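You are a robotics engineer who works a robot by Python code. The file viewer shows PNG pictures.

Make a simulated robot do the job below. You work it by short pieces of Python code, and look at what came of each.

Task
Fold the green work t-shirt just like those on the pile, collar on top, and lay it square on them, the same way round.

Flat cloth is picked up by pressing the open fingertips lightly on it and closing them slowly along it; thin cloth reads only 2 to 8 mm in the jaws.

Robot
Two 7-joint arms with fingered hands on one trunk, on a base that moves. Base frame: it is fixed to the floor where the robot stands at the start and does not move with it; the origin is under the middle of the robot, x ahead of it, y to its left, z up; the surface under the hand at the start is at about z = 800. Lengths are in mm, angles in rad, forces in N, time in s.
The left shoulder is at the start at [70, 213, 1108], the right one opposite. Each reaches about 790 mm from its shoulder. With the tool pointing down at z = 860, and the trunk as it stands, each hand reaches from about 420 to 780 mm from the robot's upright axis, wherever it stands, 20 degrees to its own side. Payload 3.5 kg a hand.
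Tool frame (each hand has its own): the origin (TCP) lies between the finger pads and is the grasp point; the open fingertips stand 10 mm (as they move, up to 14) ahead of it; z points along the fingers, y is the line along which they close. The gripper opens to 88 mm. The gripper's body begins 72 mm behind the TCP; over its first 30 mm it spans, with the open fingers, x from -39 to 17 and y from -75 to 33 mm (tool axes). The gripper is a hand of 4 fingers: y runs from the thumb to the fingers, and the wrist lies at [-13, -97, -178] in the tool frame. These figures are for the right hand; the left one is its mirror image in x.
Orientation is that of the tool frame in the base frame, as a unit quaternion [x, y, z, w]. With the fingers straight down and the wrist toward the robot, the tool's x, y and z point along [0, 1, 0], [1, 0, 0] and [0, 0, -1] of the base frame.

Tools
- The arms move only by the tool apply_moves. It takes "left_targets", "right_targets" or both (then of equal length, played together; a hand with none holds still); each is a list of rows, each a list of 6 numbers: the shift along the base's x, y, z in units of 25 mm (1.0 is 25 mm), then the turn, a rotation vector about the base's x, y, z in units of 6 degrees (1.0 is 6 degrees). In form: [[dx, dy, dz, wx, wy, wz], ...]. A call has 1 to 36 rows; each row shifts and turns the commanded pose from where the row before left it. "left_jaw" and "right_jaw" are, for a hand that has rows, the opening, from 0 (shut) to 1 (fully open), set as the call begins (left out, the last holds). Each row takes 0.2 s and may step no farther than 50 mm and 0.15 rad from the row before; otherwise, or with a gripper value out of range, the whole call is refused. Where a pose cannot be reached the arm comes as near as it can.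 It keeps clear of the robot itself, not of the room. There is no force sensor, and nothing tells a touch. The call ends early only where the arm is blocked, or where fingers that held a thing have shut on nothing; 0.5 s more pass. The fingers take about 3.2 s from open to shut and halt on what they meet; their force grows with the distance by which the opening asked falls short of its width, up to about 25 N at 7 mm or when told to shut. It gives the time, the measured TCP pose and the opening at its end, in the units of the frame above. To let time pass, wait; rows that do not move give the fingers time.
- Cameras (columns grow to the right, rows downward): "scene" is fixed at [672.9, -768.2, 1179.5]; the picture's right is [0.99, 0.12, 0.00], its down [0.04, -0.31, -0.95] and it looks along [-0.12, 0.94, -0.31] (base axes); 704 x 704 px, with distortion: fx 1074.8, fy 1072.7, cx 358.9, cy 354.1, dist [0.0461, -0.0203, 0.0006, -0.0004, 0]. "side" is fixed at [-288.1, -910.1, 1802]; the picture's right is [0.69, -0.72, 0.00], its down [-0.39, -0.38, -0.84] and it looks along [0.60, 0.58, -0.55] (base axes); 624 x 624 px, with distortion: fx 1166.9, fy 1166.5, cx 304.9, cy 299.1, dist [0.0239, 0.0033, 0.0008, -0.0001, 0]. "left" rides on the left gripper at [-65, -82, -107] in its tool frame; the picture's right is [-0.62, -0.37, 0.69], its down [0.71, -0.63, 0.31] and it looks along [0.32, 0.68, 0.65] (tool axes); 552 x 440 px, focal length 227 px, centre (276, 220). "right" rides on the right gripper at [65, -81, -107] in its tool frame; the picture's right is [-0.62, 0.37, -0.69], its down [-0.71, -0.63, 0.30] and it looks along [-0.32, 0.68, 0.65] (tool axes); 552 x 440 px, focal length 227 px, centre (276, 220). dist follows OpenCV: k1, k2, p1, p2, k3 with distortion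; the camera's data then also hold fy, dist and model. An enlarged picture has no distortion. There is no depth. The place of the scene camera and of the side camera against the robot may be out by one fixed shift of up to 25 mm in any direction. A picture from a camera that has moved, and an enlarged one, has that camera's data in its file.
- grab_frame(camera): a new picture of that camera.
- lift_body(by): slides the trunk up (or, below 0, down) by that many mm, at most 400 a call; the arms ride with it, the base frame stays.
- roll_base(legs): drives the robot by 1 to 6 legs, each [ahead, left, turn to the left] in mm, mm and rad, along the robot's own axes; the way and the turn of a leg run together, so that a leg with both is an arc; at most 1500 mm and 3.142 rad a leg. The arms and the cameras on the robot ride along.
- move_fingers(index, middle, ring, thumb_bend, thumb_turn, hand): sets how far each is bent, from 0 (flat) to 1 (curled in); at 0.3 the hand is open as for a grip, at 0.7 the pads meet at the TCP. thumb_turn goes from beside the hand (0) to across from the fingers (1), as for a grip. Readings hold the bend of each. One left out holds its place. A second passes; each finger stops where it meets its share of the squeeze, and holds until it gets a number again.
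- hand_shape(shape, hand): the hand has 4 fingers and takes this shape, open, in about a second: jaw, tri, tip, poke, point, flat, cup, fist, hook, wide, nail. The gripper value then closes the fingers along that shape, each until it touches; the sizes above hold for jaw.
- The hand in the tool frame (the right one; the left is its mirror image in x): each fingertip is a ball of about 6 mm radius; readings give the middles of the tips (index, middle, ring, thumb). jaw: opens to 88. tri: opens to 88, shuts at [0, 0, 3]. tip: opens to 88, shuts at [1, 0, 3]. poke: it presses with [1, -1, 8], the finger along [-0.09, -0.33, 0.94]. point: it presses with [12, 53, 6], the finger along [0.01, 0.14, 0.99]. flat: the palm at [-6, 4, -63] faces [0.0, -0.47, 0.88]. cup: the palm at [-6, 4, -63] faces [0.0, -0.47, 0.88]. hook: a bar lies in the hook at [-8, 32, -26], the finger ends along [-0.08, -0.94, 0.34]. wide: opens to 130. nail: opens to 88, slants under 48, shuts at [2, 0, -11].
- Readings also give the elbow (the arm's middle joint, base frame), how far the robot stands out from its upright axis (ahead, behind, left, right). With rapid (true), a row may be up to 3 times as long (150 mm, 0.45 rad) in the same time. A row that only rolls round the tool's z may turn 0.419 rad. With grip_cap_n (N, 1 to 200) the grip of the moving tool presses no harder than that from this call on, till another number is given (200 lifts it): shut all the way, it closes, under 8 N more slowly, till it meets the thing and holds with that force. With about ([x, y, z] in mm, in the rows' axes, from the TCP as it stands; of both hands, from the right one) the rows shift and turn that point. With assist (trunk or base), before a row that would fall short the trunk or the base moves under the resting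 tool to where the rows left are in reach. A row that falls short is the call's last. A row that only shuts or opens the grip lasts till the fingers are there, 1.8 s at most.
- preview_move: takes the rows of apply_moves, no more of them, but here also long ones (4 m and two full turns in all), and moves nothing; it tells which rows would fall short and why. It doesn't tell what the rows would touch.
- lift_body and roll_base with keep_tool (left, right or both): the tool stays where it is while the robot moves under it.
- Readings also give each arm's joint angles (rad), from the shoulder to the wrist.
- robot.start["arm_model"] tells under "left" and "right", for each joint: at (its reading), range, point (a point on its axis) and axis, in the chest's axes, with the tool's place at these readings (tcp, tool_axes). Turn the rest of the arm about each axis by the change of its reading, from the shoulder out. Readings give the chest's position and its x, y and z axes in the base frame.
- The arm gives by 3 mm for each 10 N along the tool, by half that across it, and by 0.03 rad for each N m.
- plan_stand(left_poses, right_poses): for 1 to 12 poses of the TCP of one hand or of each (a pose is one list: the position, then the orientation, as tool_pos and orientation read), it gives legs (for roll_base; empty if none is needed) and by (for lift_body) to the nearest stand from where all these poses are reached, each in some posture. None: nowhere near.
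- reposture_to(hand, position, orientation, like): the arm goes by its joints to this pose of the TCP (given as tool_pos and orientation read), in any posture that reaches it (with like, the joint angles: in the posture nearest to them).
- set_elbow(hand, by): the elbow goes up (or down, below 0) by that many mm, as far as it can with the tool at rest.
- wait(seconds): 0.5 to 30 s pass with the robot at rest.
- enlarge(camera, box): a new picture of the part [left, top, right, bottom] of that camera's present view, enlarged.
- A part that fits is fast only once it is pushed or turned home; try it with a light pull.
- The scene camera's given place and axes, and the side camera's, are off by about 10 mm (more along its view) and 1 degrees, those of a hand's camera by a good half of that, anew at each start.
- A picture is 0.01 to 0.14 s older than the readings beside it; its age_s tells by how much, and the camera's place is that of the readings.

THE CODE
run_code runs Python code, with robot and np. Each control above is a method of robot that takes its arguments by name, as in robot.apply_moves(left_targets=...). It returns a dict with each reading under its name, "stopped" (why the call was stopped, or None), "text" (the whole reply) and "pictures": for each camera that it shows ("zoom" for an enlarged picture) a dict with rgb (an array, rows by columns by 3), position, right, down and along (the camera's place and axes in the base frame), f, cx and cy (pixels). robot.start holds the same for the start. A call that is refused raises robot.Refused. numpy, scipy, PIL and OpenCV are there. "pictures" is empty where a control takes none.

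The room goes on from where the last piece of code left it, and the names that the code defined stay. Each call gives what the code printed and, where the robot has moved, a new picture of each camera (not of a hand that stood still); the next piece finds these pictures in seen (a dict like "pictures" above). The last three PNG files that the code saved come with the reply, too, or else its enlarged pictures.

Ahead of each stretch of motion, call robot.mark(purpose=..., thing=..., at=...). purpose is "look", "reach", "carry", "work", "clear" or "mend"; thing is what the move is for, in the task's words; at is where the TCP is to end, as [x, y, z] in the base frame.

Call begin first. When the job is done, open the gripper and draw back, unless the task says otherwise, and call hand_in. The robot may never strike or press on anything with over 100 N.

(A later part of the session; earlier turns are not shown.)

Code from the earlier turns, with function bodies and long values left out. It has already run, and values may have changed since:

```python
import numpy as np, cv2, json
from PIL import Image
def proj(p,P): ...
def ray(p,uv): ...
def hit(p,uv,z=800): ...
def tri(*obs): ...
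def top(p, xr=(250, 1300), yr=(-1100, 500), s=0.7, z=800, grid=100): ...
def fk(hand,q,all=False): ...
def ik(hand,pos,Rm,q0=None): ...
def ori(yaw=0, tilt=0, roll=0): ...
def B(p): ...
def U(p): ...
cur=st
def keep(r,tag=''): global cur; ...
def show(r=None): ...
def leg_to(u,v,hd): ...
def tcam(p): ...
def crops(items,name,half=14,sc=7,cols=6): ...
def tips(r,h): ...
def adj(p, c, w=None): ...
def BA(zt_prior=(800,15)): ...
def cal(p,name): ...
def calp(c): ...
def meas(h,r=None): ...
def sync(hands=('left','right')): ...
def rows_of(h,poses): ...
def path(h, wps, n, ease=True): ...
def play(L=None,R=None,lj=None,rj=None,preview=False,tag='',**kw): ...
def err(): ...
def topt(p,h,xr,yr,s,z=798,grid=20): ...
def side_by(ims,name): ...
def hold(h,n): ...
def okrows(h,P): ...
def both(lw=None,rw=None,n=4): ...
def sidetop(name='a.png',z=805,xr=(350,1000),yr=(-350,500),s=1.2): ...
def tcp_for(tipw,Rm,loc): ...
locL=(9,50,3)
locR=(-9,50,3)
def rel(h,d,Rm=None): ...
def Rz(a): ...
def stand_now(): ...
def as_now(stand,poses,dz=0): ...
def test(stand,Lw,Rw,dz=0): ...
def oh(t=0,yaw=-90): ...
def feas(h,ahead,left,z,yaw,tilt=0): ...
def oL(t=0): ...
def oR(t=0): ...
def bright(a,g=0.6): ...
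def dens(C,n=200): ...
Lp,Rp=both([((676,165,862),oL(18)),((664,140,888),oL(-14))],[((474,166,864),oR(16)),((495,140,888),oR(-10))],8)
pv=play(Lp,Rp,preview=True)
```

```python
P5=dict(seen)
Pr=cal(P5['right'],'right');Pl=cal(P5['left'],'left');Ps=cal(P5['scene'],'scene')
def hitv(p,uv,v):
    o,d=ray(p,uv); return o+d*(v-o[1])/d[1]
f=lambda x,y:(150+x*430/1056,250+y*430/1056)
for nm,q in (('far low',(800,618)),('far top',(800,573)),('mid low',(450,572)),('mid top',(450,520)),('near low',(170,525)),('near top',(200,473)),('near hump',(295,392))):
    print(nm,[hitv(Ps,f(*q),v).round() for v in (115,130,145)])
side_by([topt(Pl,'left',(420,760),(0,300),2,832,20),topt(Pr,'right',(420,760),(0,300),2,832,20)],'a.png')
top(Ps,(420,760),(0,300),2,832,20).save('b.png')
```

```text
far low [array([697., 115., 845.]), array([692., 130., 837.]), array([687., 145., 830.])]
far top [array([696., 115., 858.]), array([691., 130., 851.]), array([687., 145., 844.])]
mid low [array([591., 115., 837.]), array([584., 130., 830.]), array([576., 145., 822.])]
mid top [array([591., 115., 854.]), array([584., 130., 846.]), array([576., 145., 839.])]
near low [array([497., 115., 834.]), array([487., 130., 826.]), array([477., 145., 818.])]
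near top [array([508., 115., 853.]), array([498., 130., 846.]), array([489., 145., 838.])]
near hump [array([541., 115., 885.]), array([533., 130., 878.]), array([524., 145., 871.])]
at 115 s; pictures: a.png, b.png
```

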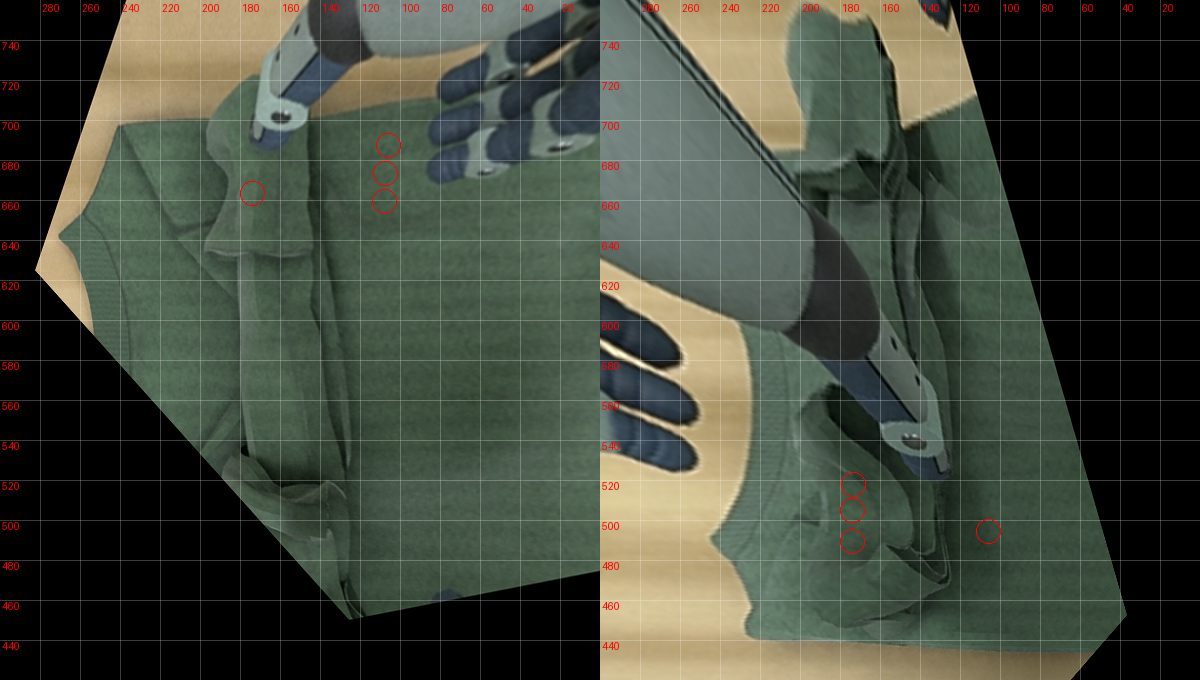

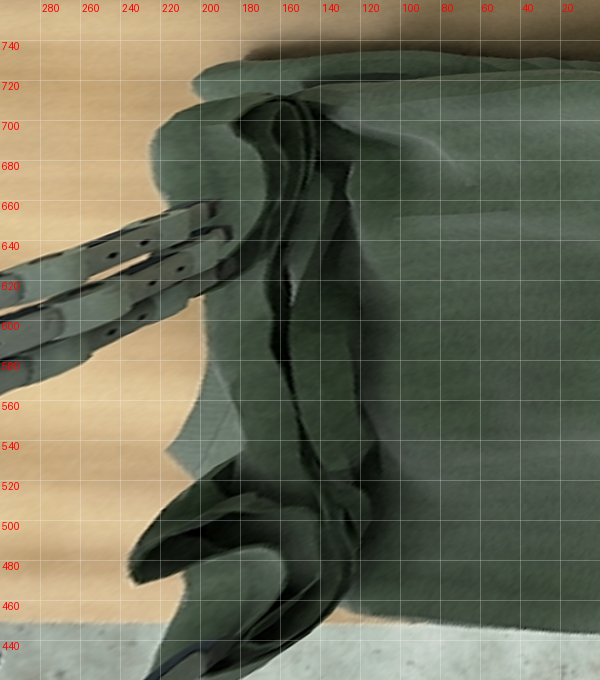

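```python
RLb=oL(-25);RRb=oR(22)
Lw=[(tcp_for(p,RLb,locL),RLb) for p in ((670,108,856),(670,110,832),(670,130,829),(670,165,828),(670,198,828))]
Rw=[(tcp_for(p,RRb,locR),RRb) for p in ((492,104,868),(492,100,830),(492,118,827),(492,155,826),(492,192,826))]
Lp,Rp=both(Lw,Rw,18)
pv=play(Lp,Rp,preview=True)
if 'every row' in pv['text']:
    robot.mark(purpose='work',thing='smooth the hem of the green work t-shirt',at=B(Lw[-1][0]).tolist())
    a=path('left',Lw[:1],6); b=path('right',[((483,95,905),oR(8)),Rw[0]],6)
    a,b=both(Lw[:1],[((486,100,902),oR(8)),Rw[0]],6)
    r=play(a,b,lj=1,rj=1,tag='b5a')
    Lp,Rp=both(Lw[1:],Rw[1:],12)
    r=play(Lp,Rp,tag='b5'); err()
    top(cal(robot.grab_frame(camera='side')['pictures']['side'],'side'),(400,850),(-200,400),1.6,810,50).save('a.png')
    Image.fromarray(robot.enlarge(camera='scene',box=[150,330,580,600])['pictures']['zoom']['rgb']).resize((1056,1056),Image.LANCZOS).save('b.png')
```

```text
every row is in reach
left fingertips at the last pose, as now bent (base frame): [[689.0, -13.0, 835.0], [702.0, -18.0, 835.0], [715.0, -24.0, 837.0], [714.0, 45.0, 865.0]]
right fingertips at the last pose, as now bent (base frame): [[509.0, 11.0, 832.0], [523.0, 7.0, 832.0], [536.0, 4.0, 835.0], [493.0, -50.0, 859.0]]
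  left pos [660.6 242.6 852.3] off [-0.4  0.5  0.5] rot [-0.05 -0.04  0.01] w 87.3 tipz [823.3 822.5 825.7 866.6] bend [0.31, 0.3, 0.3, 0.3, 0.97]
  right pos [482.6 146.7 847.7] off [-0.4 -0.   0.2] rot [ 0.14 -0.03  0.  ] w 83.3 tipz [821.6 820.2 822.5 859.9] bend [0.3, 0.3, 0.3, 0.33, 0.97]
at 123 s; pictures: scene, right, left, side, a.png, b.png
```

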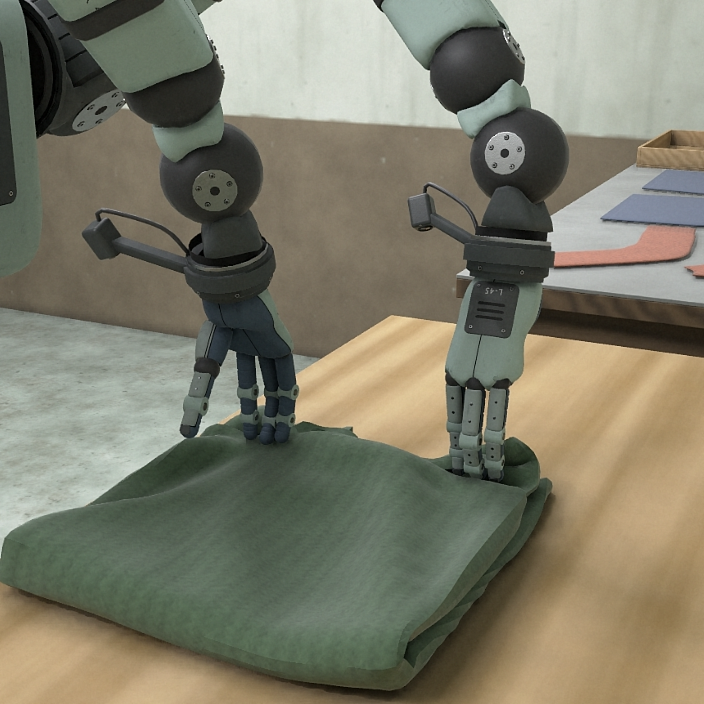

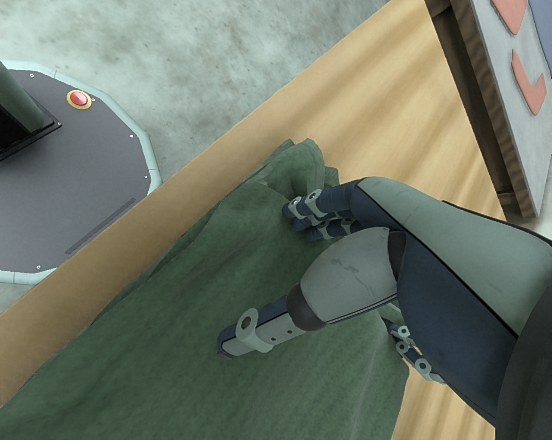

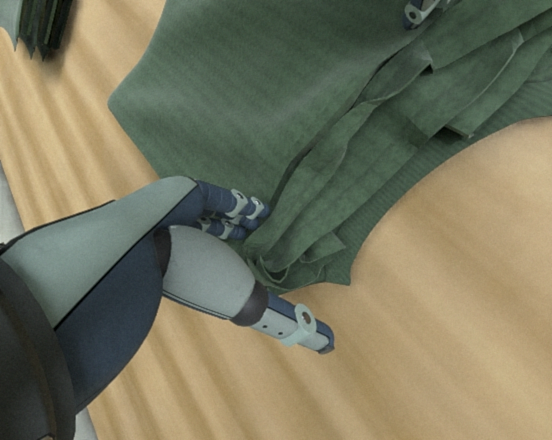

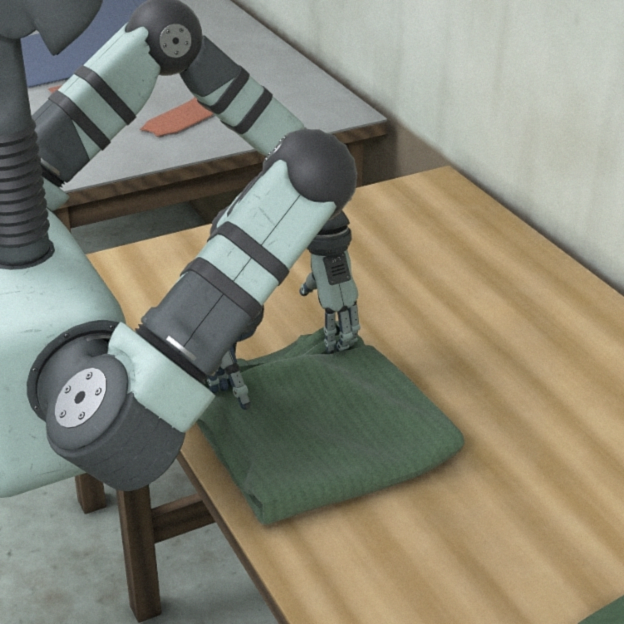

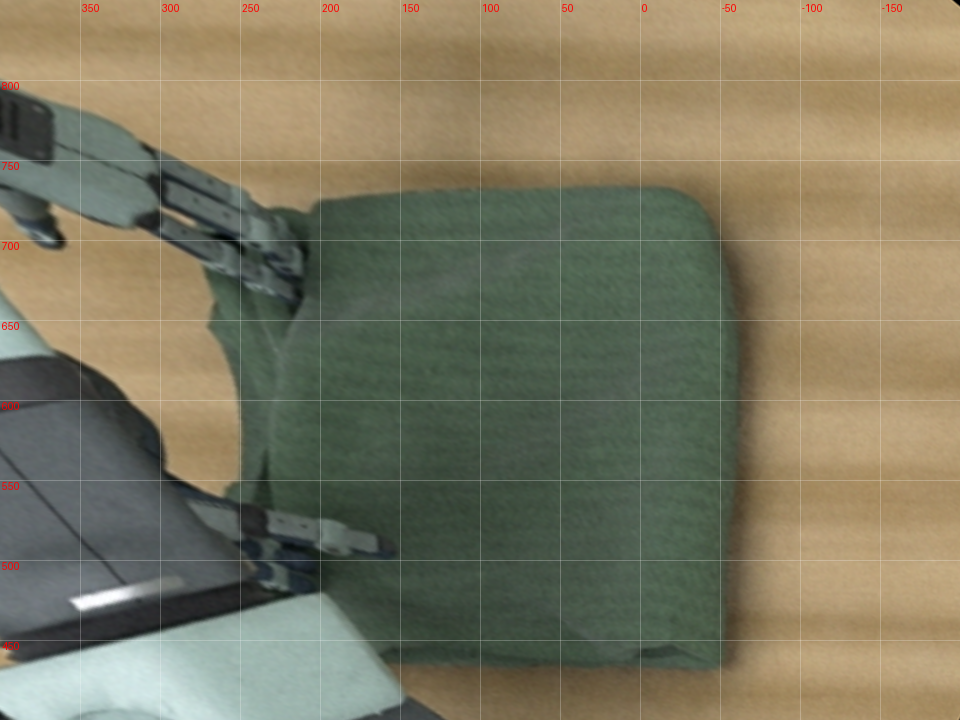

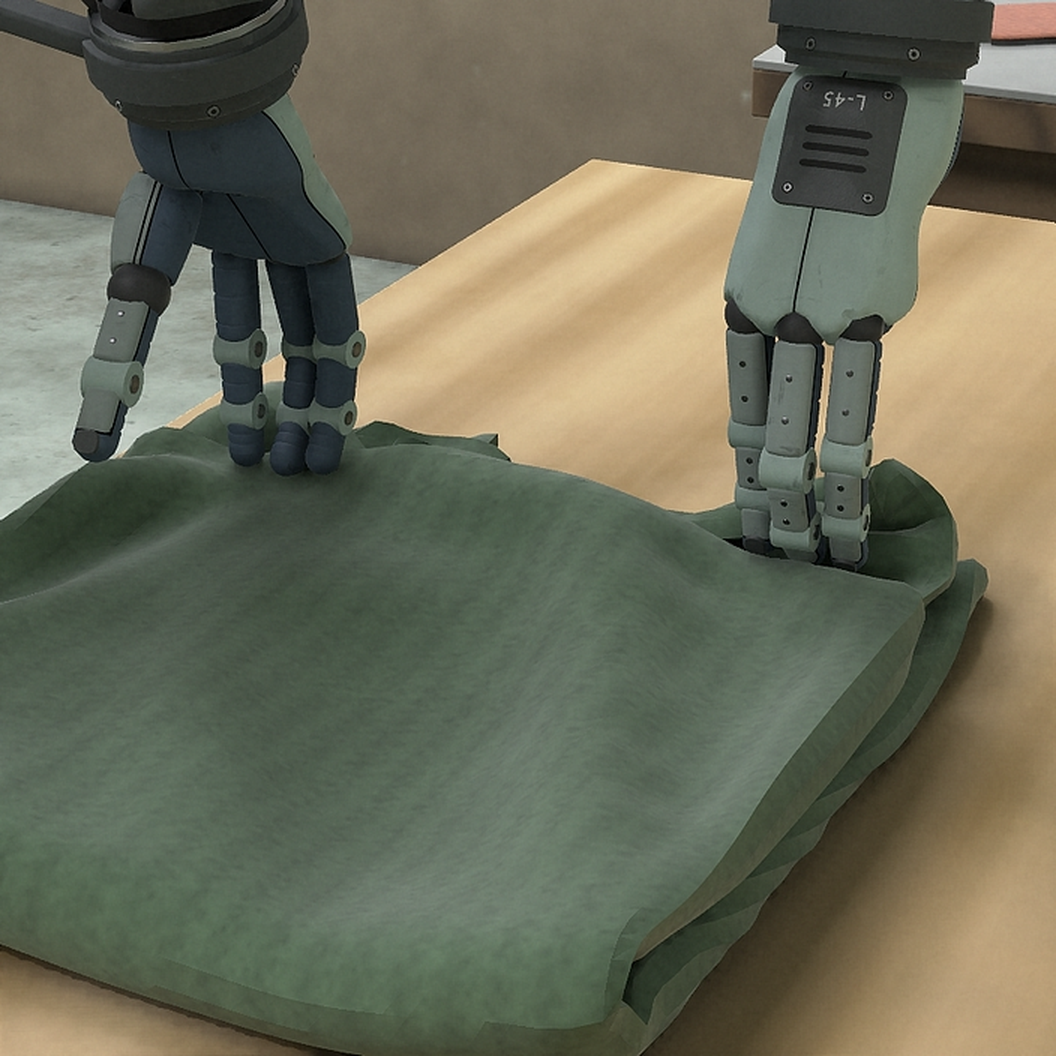

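```python
P6=dict(seen)
zl=robot.enlarge(camera='left',box=[210,0,552,310])['pictures']['zoom']; bright(zl['rgb'],0.75).save('a.png')
zr=robot.enlarge(camera='right',box=[190,110,380,270])['pictures']['zoom']; bright(zr['rgb'],0.75).save('b.png')
side_by([topt(cal(P6['left'],'left'),'left',(420,760),(40,320),2,822,20),topt(cal(P6['right'],'right'),'right',(420,760),(40,320),2,822,20)],'c.png')
```

```text
at 126 s; pictures: a.png, b.png, c.png
```

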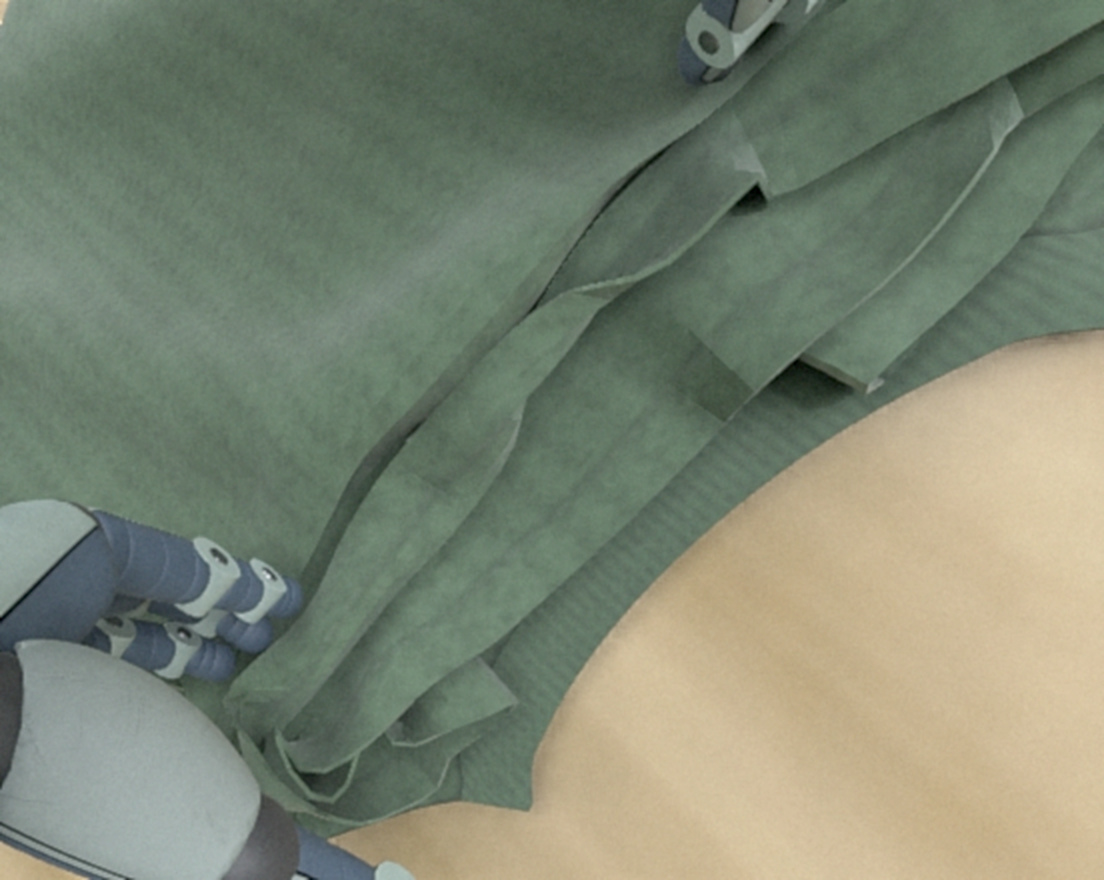

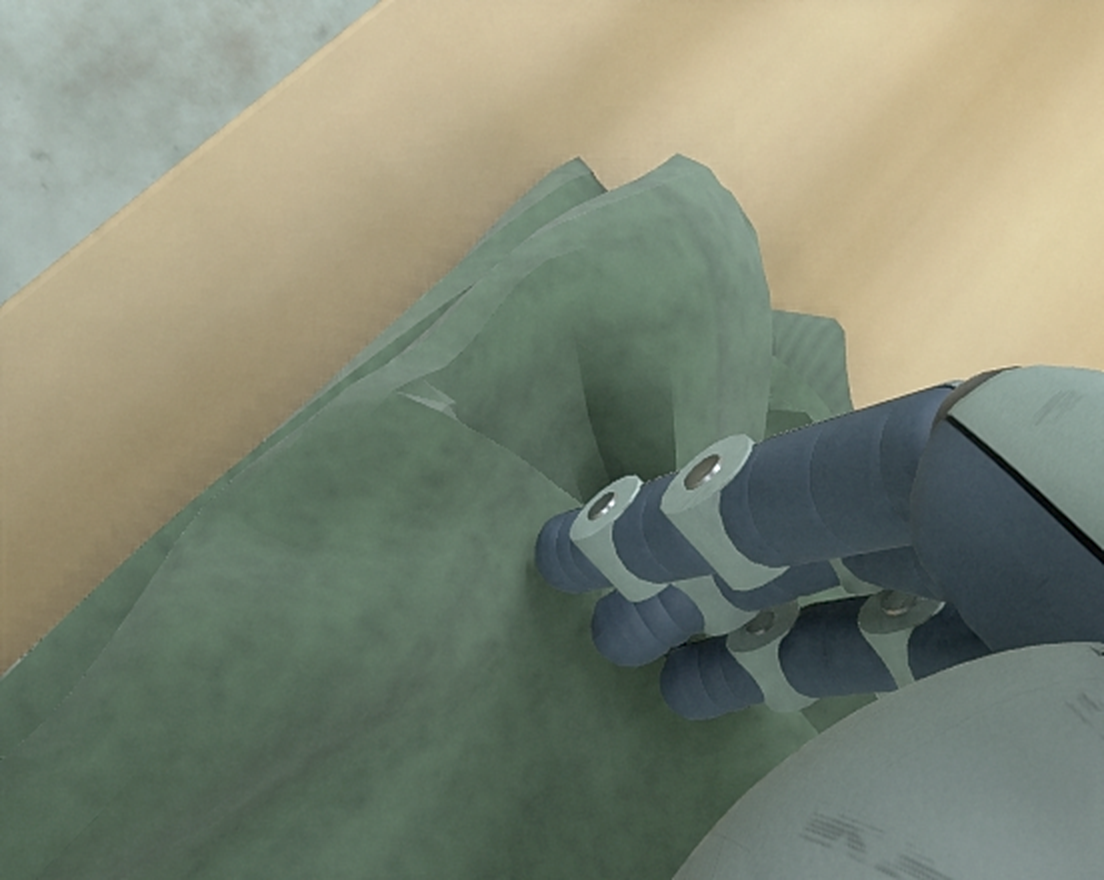

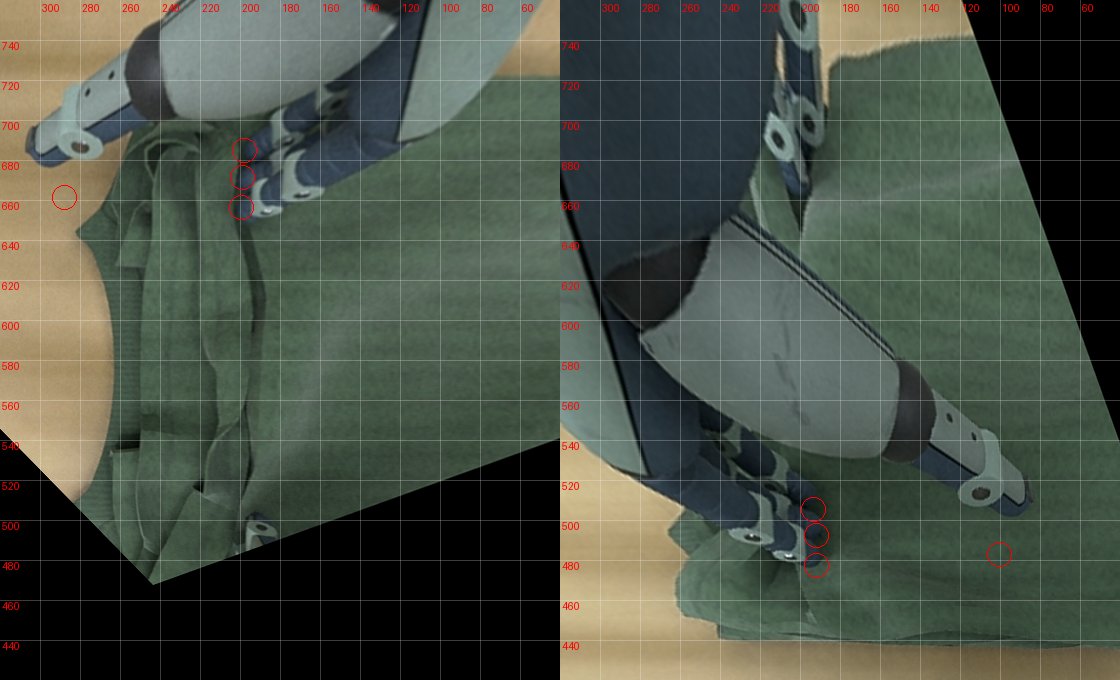

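```python
def pair(c,yaw,tilt,half=97):
    Rm=Rz(yaw)@ori(0,tilt); d=Rz(yaw)@np.array([0,half,0.]); c=np.array(c,float)
    return (c+d,Rm),(c-d,Rm)
for bu in (150,180):
  for lat in (0,60,120):
    ways=[((581,lat-30,900),-90,-30),((581,lat-30,840),-90,-50),((581,lat,835),-90,-50),((581,lat+40,1000),-90,-30),((581,lat+40,1150),-75,-15),((600,40,1230),-40,0),((640,0,1230),5,10)]
    Lw=[pair(*w)[0] for w in ways]; Rw=[pair(*w)[1] for w in ways]
    Rw=[(Rw[0][0]+[0,0,20],Rz(0)@ori(0,-30))]+Rw; Lw=[(Lw[0][0]+[0,0,20],Lw[0][1])]+Lw
    print(bu,lat,test((bu,0,0),Lw,Rw))
```

```text
150 0 left hand would fall short: row 3, 4, 5 (row 3: the arm would meet the robot's body; short by 54.0 mm and 0.314 rad; another posture of the arm reaches the last pose; with assist the robot looks for a place from which the rows are in reach)
right hand would fall short: row 6, 7, 8 (row 6: the arm would meet the robot's body; short by 18.0 mm and 0.035 rad; another posture of the arm reaches the last pose; with assist the robot looks for a place from which the rows are in reach)
150 60 left hand would fall short: row 3 (row 3: joint 2 at its end (1 is at the shoulder); short by 10.0 mm and 0.052 rad; another posture of the arm reaches the last pose; with assist the robot looks for a place from which the rows are in reach)
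right hand would fall short: row 6, 7, 8 (row 6: the arm would meet the robot's body; short by 84.0 mm and 0.209 rad; another posture of the arm reaches the last pose; with assist the robot looks for a place from which the rows are in reach)
150 120 right hand would fall short: row 5, 6, 7, 8 (row 5: the arm would meet the robot's body; short by 36.0 mm and 0.07 rad; another posture of the arm reaches the last pose; with assist the robot looks for a place from which the rows are in reach)
180 0 left hand would fall short: row 3, 4 (row 3: joint 2 at its end (1 is at the shoulder); short by 30.0 mm and 0.175 rad; another posture of the arm reaches the last pose; with assist the robot looks for a place from which the rows are in reach)
right hand would fall short: row 6, 7, 8 (row 6: joint 1, 5 at its end (1 is at the shoulder); short by 17.0 mm and 0.035 rad; another posture of the arm reaches the last pose; with assist the robot looks for a place from which the rows are in reach)
180 60 right hand would fall short: row 6, 7, 8 (row 6: the arm would meet the robot's body; short by 53.0 mm and 0.122 rad; another posture of the arm reaches the last pose; with assist the robot looks for a place from which the rows are in reach)
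180 120 right hand would fall short: row 5, 6, 7, 8 (row 5: the arm would meet the robot's body; short by 37.0 mm and 0.07 rad; another posture of the arm reaches the last pose; with assist the robot looks for a place from which the rows are in reach)
at 126 s; pictures: scene, right, side
```

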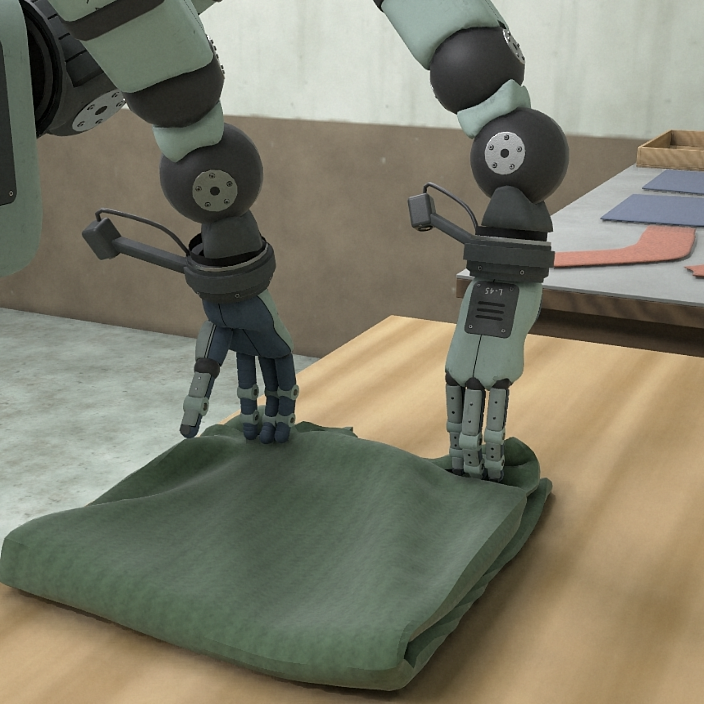

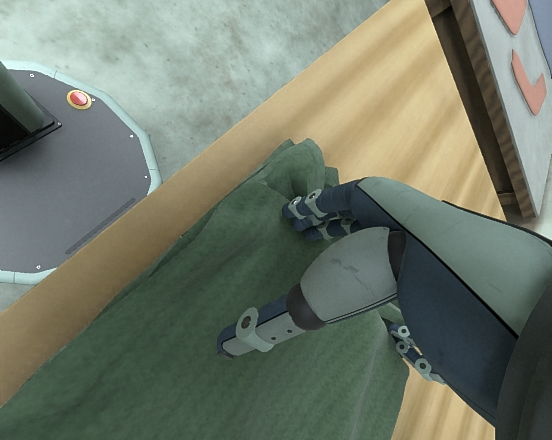

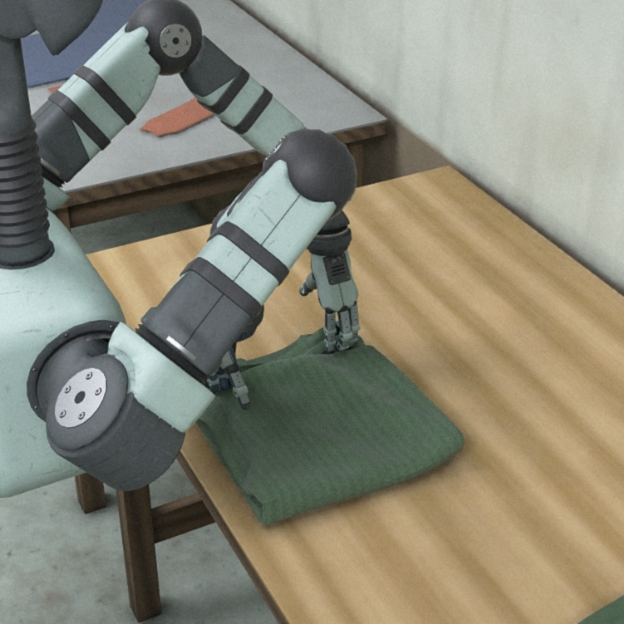

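```python
for dz in (100,160):
  for bu,lat,hd in ((180,80,0),(190,-40,-20),(190,-120,-30),(200,-60,-30)):
    Q=Rz(hd)
    ways=[((581,lat-30,900),-90,-30),((581,lat-30,840),-90,-50),((581,lat,835),-90,-50),((581,lat+40,1000),-90,-35),((581,lat+40,1150),-85,-25),(np.array([bu,0,0])+Q@[450,20,1230],hd-35,-10),(np.array([bu,0,0])+Q@[480,0,1230],hd,5)]
    Lw=[pair(*w)[0] for w in ways]; Rw=[pair(*w)[1] for w in ways]
    Rw=[(Rw[0][0]+[0,0,20],Rz(0)@ori(0,-30))]+Rw; Lw=[(Lw[0][0]+[0,0,20],Lw[0][1])]+Lw
    print(dz,bu,lat,hd,test((bu,0,hd),Lw,Rw,dz))
print('pile')
for dz in (100,160):
 for bu in (-20,40,100):
    ways=[((bu+480,0,1230),0,5),((780,0,1200),0,20),((700,0,1100),0,30),((600,0,980),0,40),((490,0,870),0,45),((440,0,870),0,45)]
    print(dz,bu,test((bu,0,0),[pair(*w)[0] for w in ways],[pair(*w)[1] for w in ways],dz))
```

```text
100 180 80 0 every row is in reach
100 190 -40 -20 every row is in reach
100 190 -120 -30 every row is in reach
100 200 -60 -30 every row is in reach
160 180 80 0 left hand would fall short: row 3 (row 3: joint 2 at its end (1 is at the shoulder); short by 5.0 mm and 0.035 rad; another posture of the arm reaches the last pose; with assist the robot looks for a place from which the rows are in reach)
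right hand would fall short: row 6 (row 6: the arm would meet the robot's body; short by 19.0 mm and 0.017 rad; another posture of the arm reaches the last pose; with assist the robot looks for a place from which the rows are in reach)
160 190 -40 -20 every row is in reach
160 190 -120 -30 every row is in reach
160 200 -60 -30 right hand would fall short: row 6 (row 6: the arm would meet the robot's body; short by 19.0 mm and 0.017 rad; another posture of the arm reaches the last pose; with assist the robot looks for a place from which the rows are in reach)
pile
100 -20 left hand would fall short: row 2 (row 2: the arm is stretched; short by 13.0 mm and 0.0 rad; the last pose is in reach with the trunk moved by -400.0 mm; with assist the robot looks for a place from which the rows are in reach)
right hand would fall short: row 2 (row 2: the arm is stretched; short by 14.0 mm and 0.017 rad; another posture of the arm reaches the last pose; with assist the robot looks for a place from which the rows are in reach)
100 40 left hand would fall short: row 6 (row 6: joint 6 at its end (1 is at the shoulder); short by 25.0 mm and 0.0 rad; the last pose is in reach with the trunk moved by 50.0 mm; with assist the robot looks for a place from which the rows are in reach)
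right hand would fall short: row 6 (row 6: joint 6 at its end (1 is at the shoulder); short by 25.0 mm and 0.0 rad; the last pose is in reach with the trunk moved by 50.0 mm; with assist the robot looks for a place from which the rows are in reach)
100 100 left hand would fall short: row 4, 5, 6 (row 4: the arm would meet the other arm; short by 33.0 mm and 0.035 rad; the last pose is in reach with the trunk moved by 100.0 mm; with assist the robot looks for a place from which the rows are in reach)
right hand would fall short: row 4, 5, 6 (row 4: the arm would meet the robot's body; short by 28.0 mm and 0.035 rad; the last pose is in reach with the trunk moved by 100.0 mm; with assist the robot looks for a place from which the rows are in reach)
160 -20 every row is in reach
160 40 left hand would fall short: row 6 (row 6: joint 6 at its end (1 is at the shoulder); short by 9.0 mm and 0.0 rad; another posture of the arm reaches the last pose; with assist the robot looks for a place from which the rows are in reach)
right hand would fall short: row 6 (row 6: joint 6 at its end (1 is at the shoulder); short by 9.0 mm and 0.0 rad; another posture of the arm reaches the last pose; with assist the robot looks for a place from which the rows are in reach)
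160 100 left hand would fall short: row 5, 6 (row 5: joint 6 at its end (1 is at the shoulder); short by 28.0 mm and 0.017 rad; another posture of the arm reaches the last pose; with assist the robot looks for a place from which the rows are in reach)
right hand would fall short: row 5, 6 (row 5: joint 6 at its end (1 is at the shoulder); short by 27.0 mm and 0.017 rad; another posture of the arm reaches the last pose; with assist the robot looks for a place from which the rows are in reach)
at 126 s; pictures: scene, side
```

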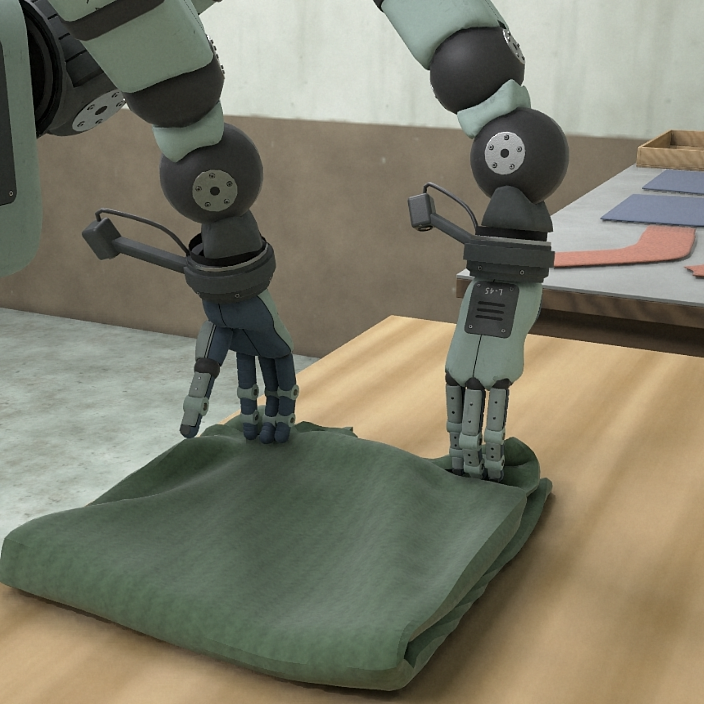

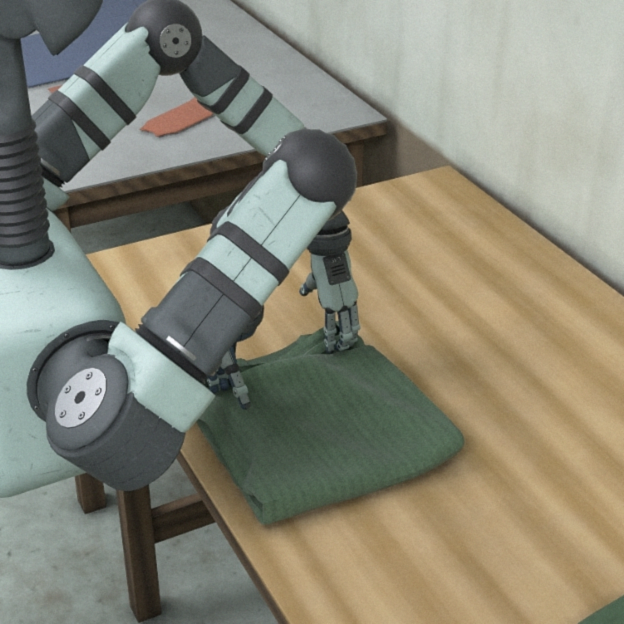

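```python
robot.mark(purpose='clear',thing='hem of the green work t-shirt',at=B([661,215,870]).tolist())
Lp,Rp=both([rel('left',(0,-20,0)),rel('left',(0,-27,14))],[rel('right',(0,-20,0)),rel('right',(0,-27,14))],5)
r=play(Lp,Rp,tag='unpleat')
robot.mark(purpose='reach',thing='fold edge of the folded green work t-shirt',at=B([678,-40,835]).tolist())
r=keep(robot.lift_body(by=130),'trunk'); sync()
r=keep(robot.roll_base(legs=[leg_to(188,70,-28)]),'base7'); sync(); show(); print(stand_now())
top(cal(robot.grab_frame(camera='side')['pictures']['side'],'side'),(400,850),(-200,400),1.6,810,50).save('a.png')
```

```text
t 131.6 stopped None base uv [188.  71.] hd -28.0 chest z 1237.3 out [540.0, 260.0, 290.0, 270.0]
  left [687.5 -28.5 996.2] zdir [ 0.2    0.37  -0.907] ydir [-0.427 -0.801 -0.421] w 87.3 q [2.309, 0.089, 0.264, 1.709, 0.056, -0.599, -1.497]
  right [485.1 -29.6 992.3] zdir [-0.176 -0.329 -0.928] ydir [ 0.437  0.819 -0.373] w 87.9 q [2.26, -0.079, 0.984, 2.08, 0.476, -0.187, -0.983]
(np.float64(193.0561816047172), np.float64(68.37829146890446), np.float64(-27.795099033434557))
at 132 s; pictures: scene, right, left, side, a.png
```

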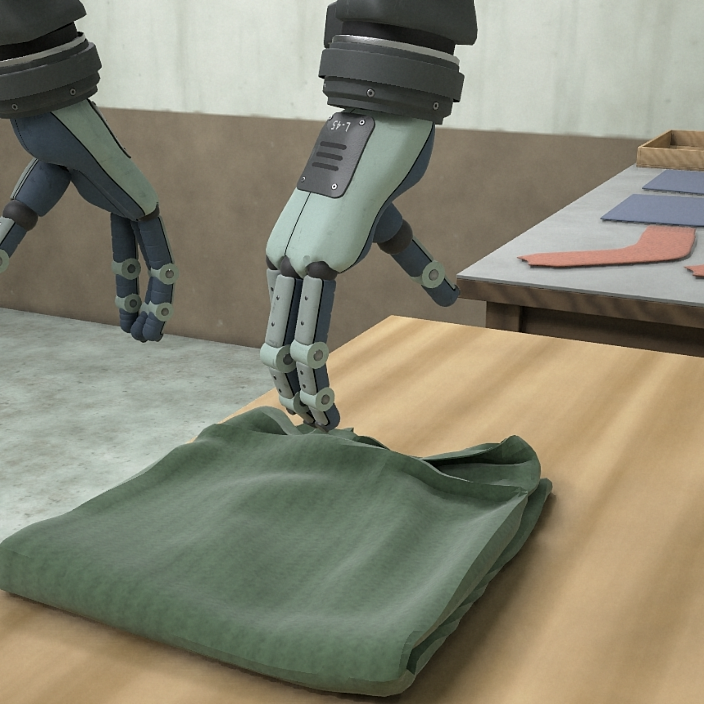

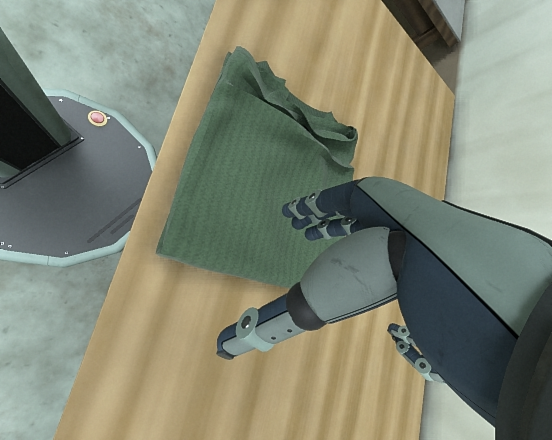

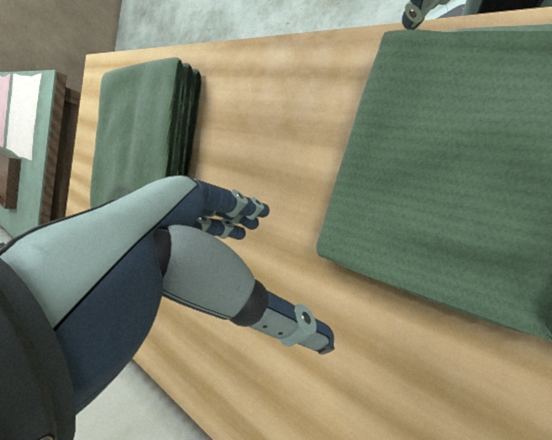

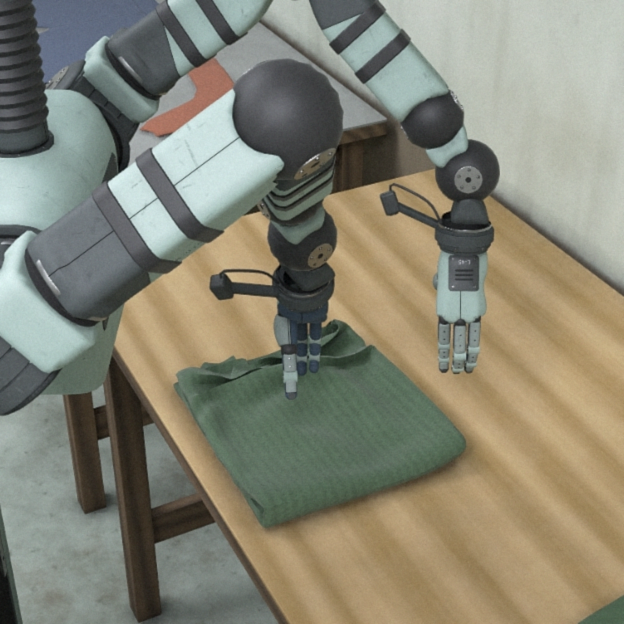

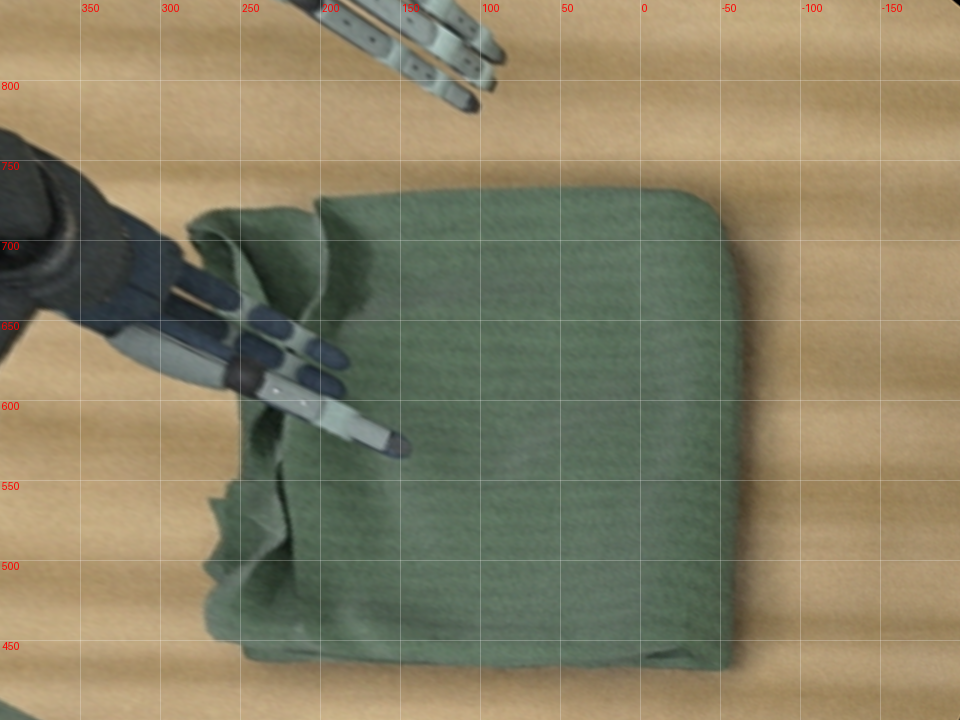

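```python
P7=dict(seen)
Pr=cal(P7['right'],'right');Pl=cal(P7['left'],'left');Ps=cal(P7['scene'],'scene');Pd=cal(P7['side'],'side')
side_by([top(Pl,(400,760),(-120,320),1.5,813,20),top(Pr,(400,760),(-120,320),1.5,813,20)],'a.png')
zl=robot.enlarge(camera='left',box=[60,40,230,210])['pictures']['zoom']
zs=robot.enlarge(camera='scene',box=[320,560,480,704])['pictures']['zoom']
zd=robot.enlarge(camera='side',box=[200,430,320,540])['pictures']['zoom']
side_by([Image.fromarray(zs['rgb']),Image.fromarray(zd['rgb'])],'b.png')
ZP=cal(zl,'left')
side_by([Image.fromarray(zl['rgb']),top(ZP,(420,880),(-720,-300),1.6,838,50)],'c.png')
```

```text
at 132 s; pictures: a.png, b.png, c.png
```

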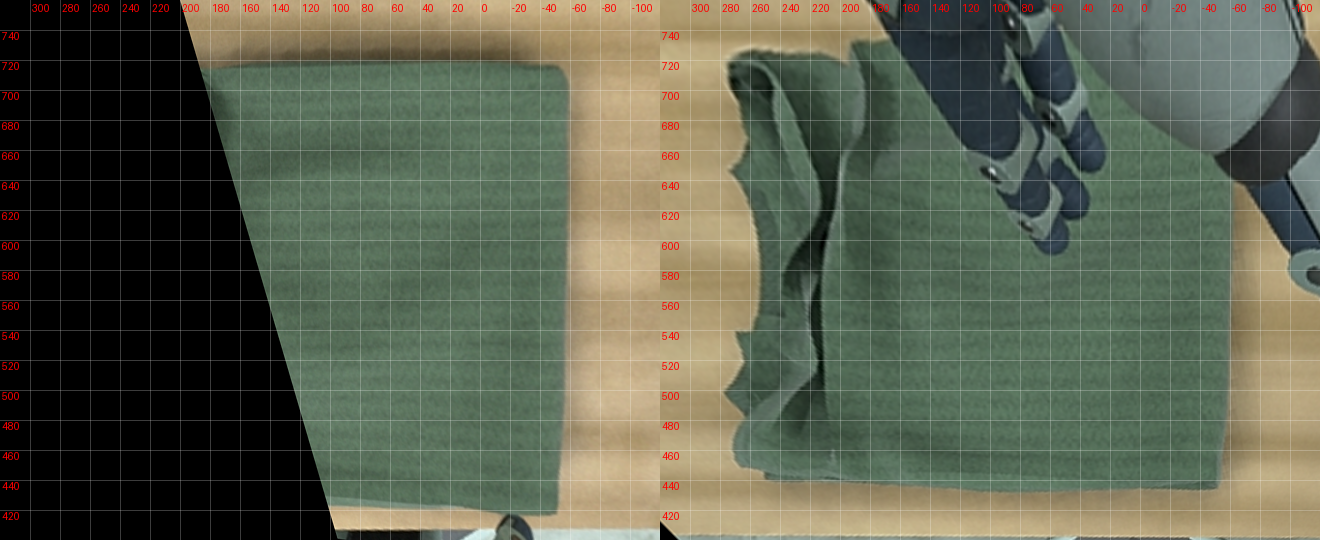

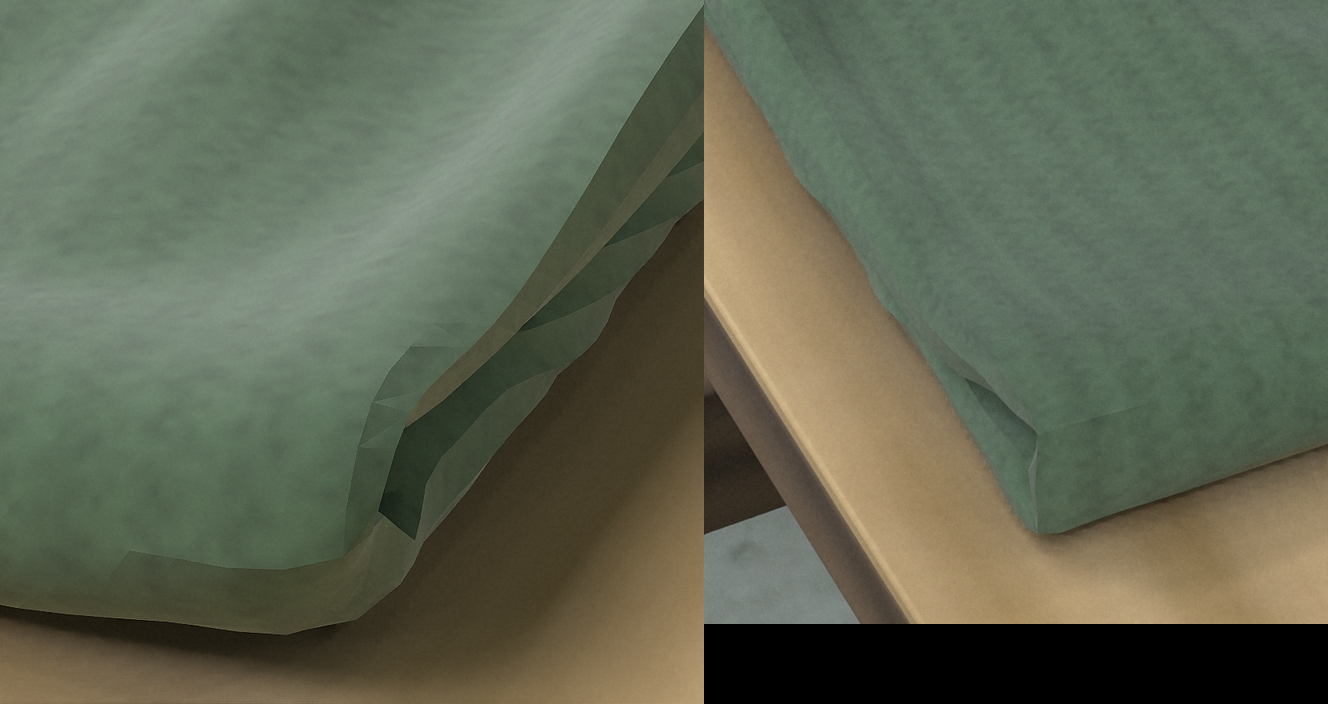

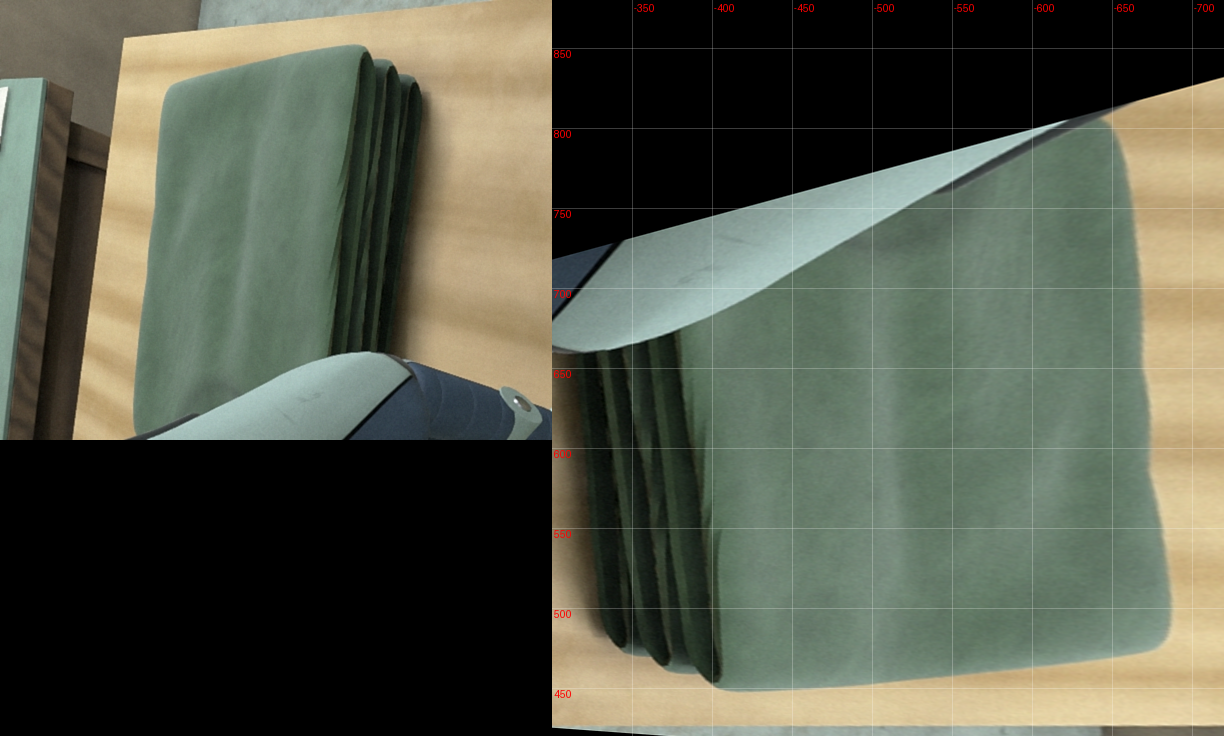

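```python
RS=Rz(-90)@ori(0,-52)
l65=(9,35.5,3.5); r65=(-9,35.5,3.5)
pL=tcp_for((686,-84,808),RS,l65); pR=tcp_for((471,-82,808),RS,r65)
print(pL,pR)
Lw=[((690,-60,950),Rz(-100)@ori(0,-38)),(pL+[0,-14,50],RS),(pL,RS)]
Rw=[((470,-50,975),Rz(10)@ori(0,-32)),((465,-68,940),Rz(-45)@ori(0,-42)),(pR+[0,-14,50],RS),(pR,RS)]
Lp,Rp=both(Lw,Rw,20); print(len(Lp))
pv=play(Lp,Rp,preview=True)
```

```text
[677.         -64.90205526 838.12919692] [480.         -62.90205526 838.12919692]
27
every row is in reach
left fingertips at the last pose, as now bent (base frame): [[605.0, -307.0, 798.0], [619.0, -313.0, 797.0], [631.0, -319.0, 799.0], [629.0, -253.0, 877.0]]
right fingertips at the last pose, as now bent (base frame): [[428.0, -245.0, 798.0], [415.0, -240.0, 797.0], [401.0, -238.0, 798.0], [444.0, -186.0, 877.0]]
at 132 s; pictures: scene, side
```

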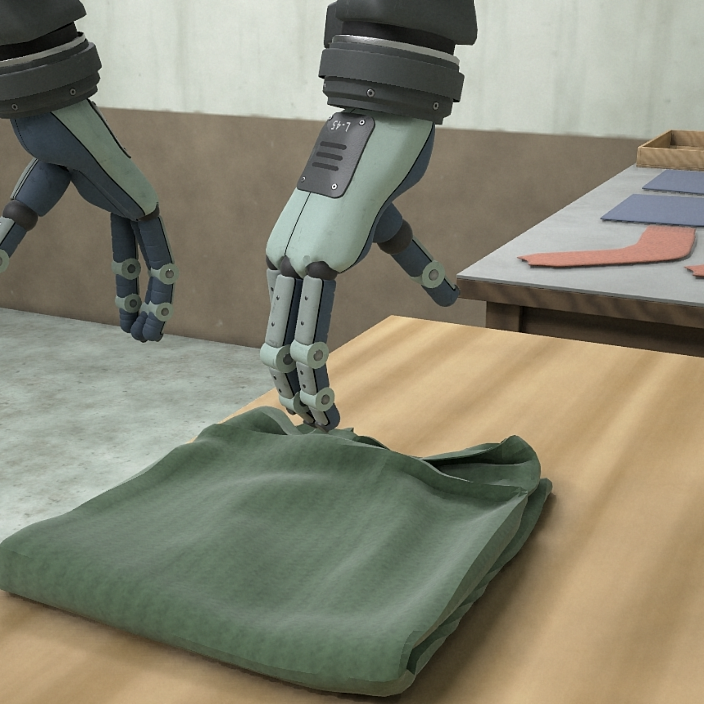

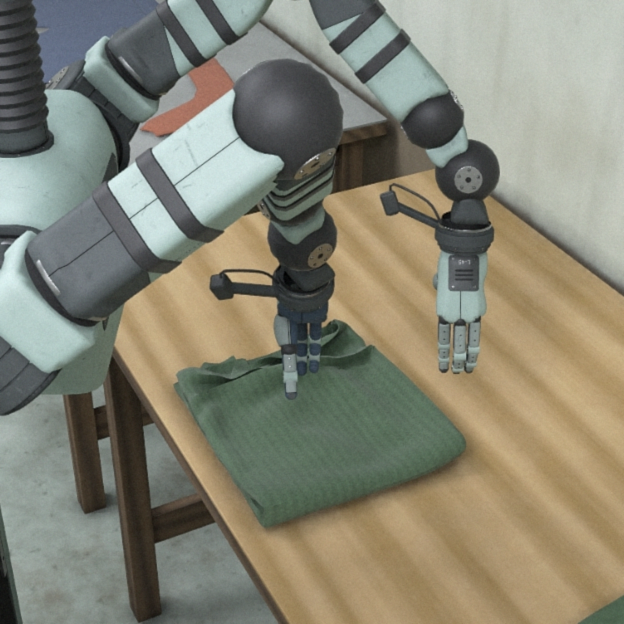

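```python
r=play(Lp,Rp,lj=0.65,rj=0.65,tag='prescoop'); err(); show()
print([U(t).round(1) for t in tips(cur,'left')],[U(t).round(1) for t in tips(cur,'right')])
robot.enlarge(camera='side',box=[230,380,520,624])
```

```text
left pos [676.6 -66.4 837.9] off [-0.4 -1.5 -0.2] rot [ 0.21  0.21 -0.26] w 58.6 tipz [801.5 802.5 803.5 857.7] bend [0.44, 0.44, 0.44, 0.43, 0.99]
  right pos [479.9 -63.1 837.8] off [-0.1 -0.2 -0.3] rot [-0.21  0.24  0.05] w 58.6 tipz [801.7 802.9 803.6 857.1] bend [0.44, 0.44, 0.44, 0.43, 0.99]
t 137.4 stopped None base uv [188.  71.] hd -28.0 chest z 1238.2 out [590.0, 260.0, 280.0, 310.0]
  left [676.6 -66.4 837.9] zdir [ 0.001  0.79  -0.613] ydir [-0.006 -0.613 -0.79 ] w 58.6 q [1.656, -0.358, 0.126, 0.972, 0.405, -0.841, -0.997]
  right [479.9 -63.1 837.8] zdir [-0.003  0.786 -0.619] ydir [-0.003 -0.619 -0.786] w 58.6 q [1.639, 0.176, 0.852, 1.923, 0.642, 0.059, 1.152]
[array([671. , -84.7, 807.5]), array([684.9, -84.9, 808.5]), array([698.5, -88.3, 809.5]), array([677.3, -42.4, 863.7])] [array([484.6, -80.9, 807.7]), array([471.2, -82.2, 808.9]), array([456.7, -85.1, 809.6]), array([479.8, -38.8, 863.1])]
at 137 s; pictures: scene, right, left, side, 449_zoom.png
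```

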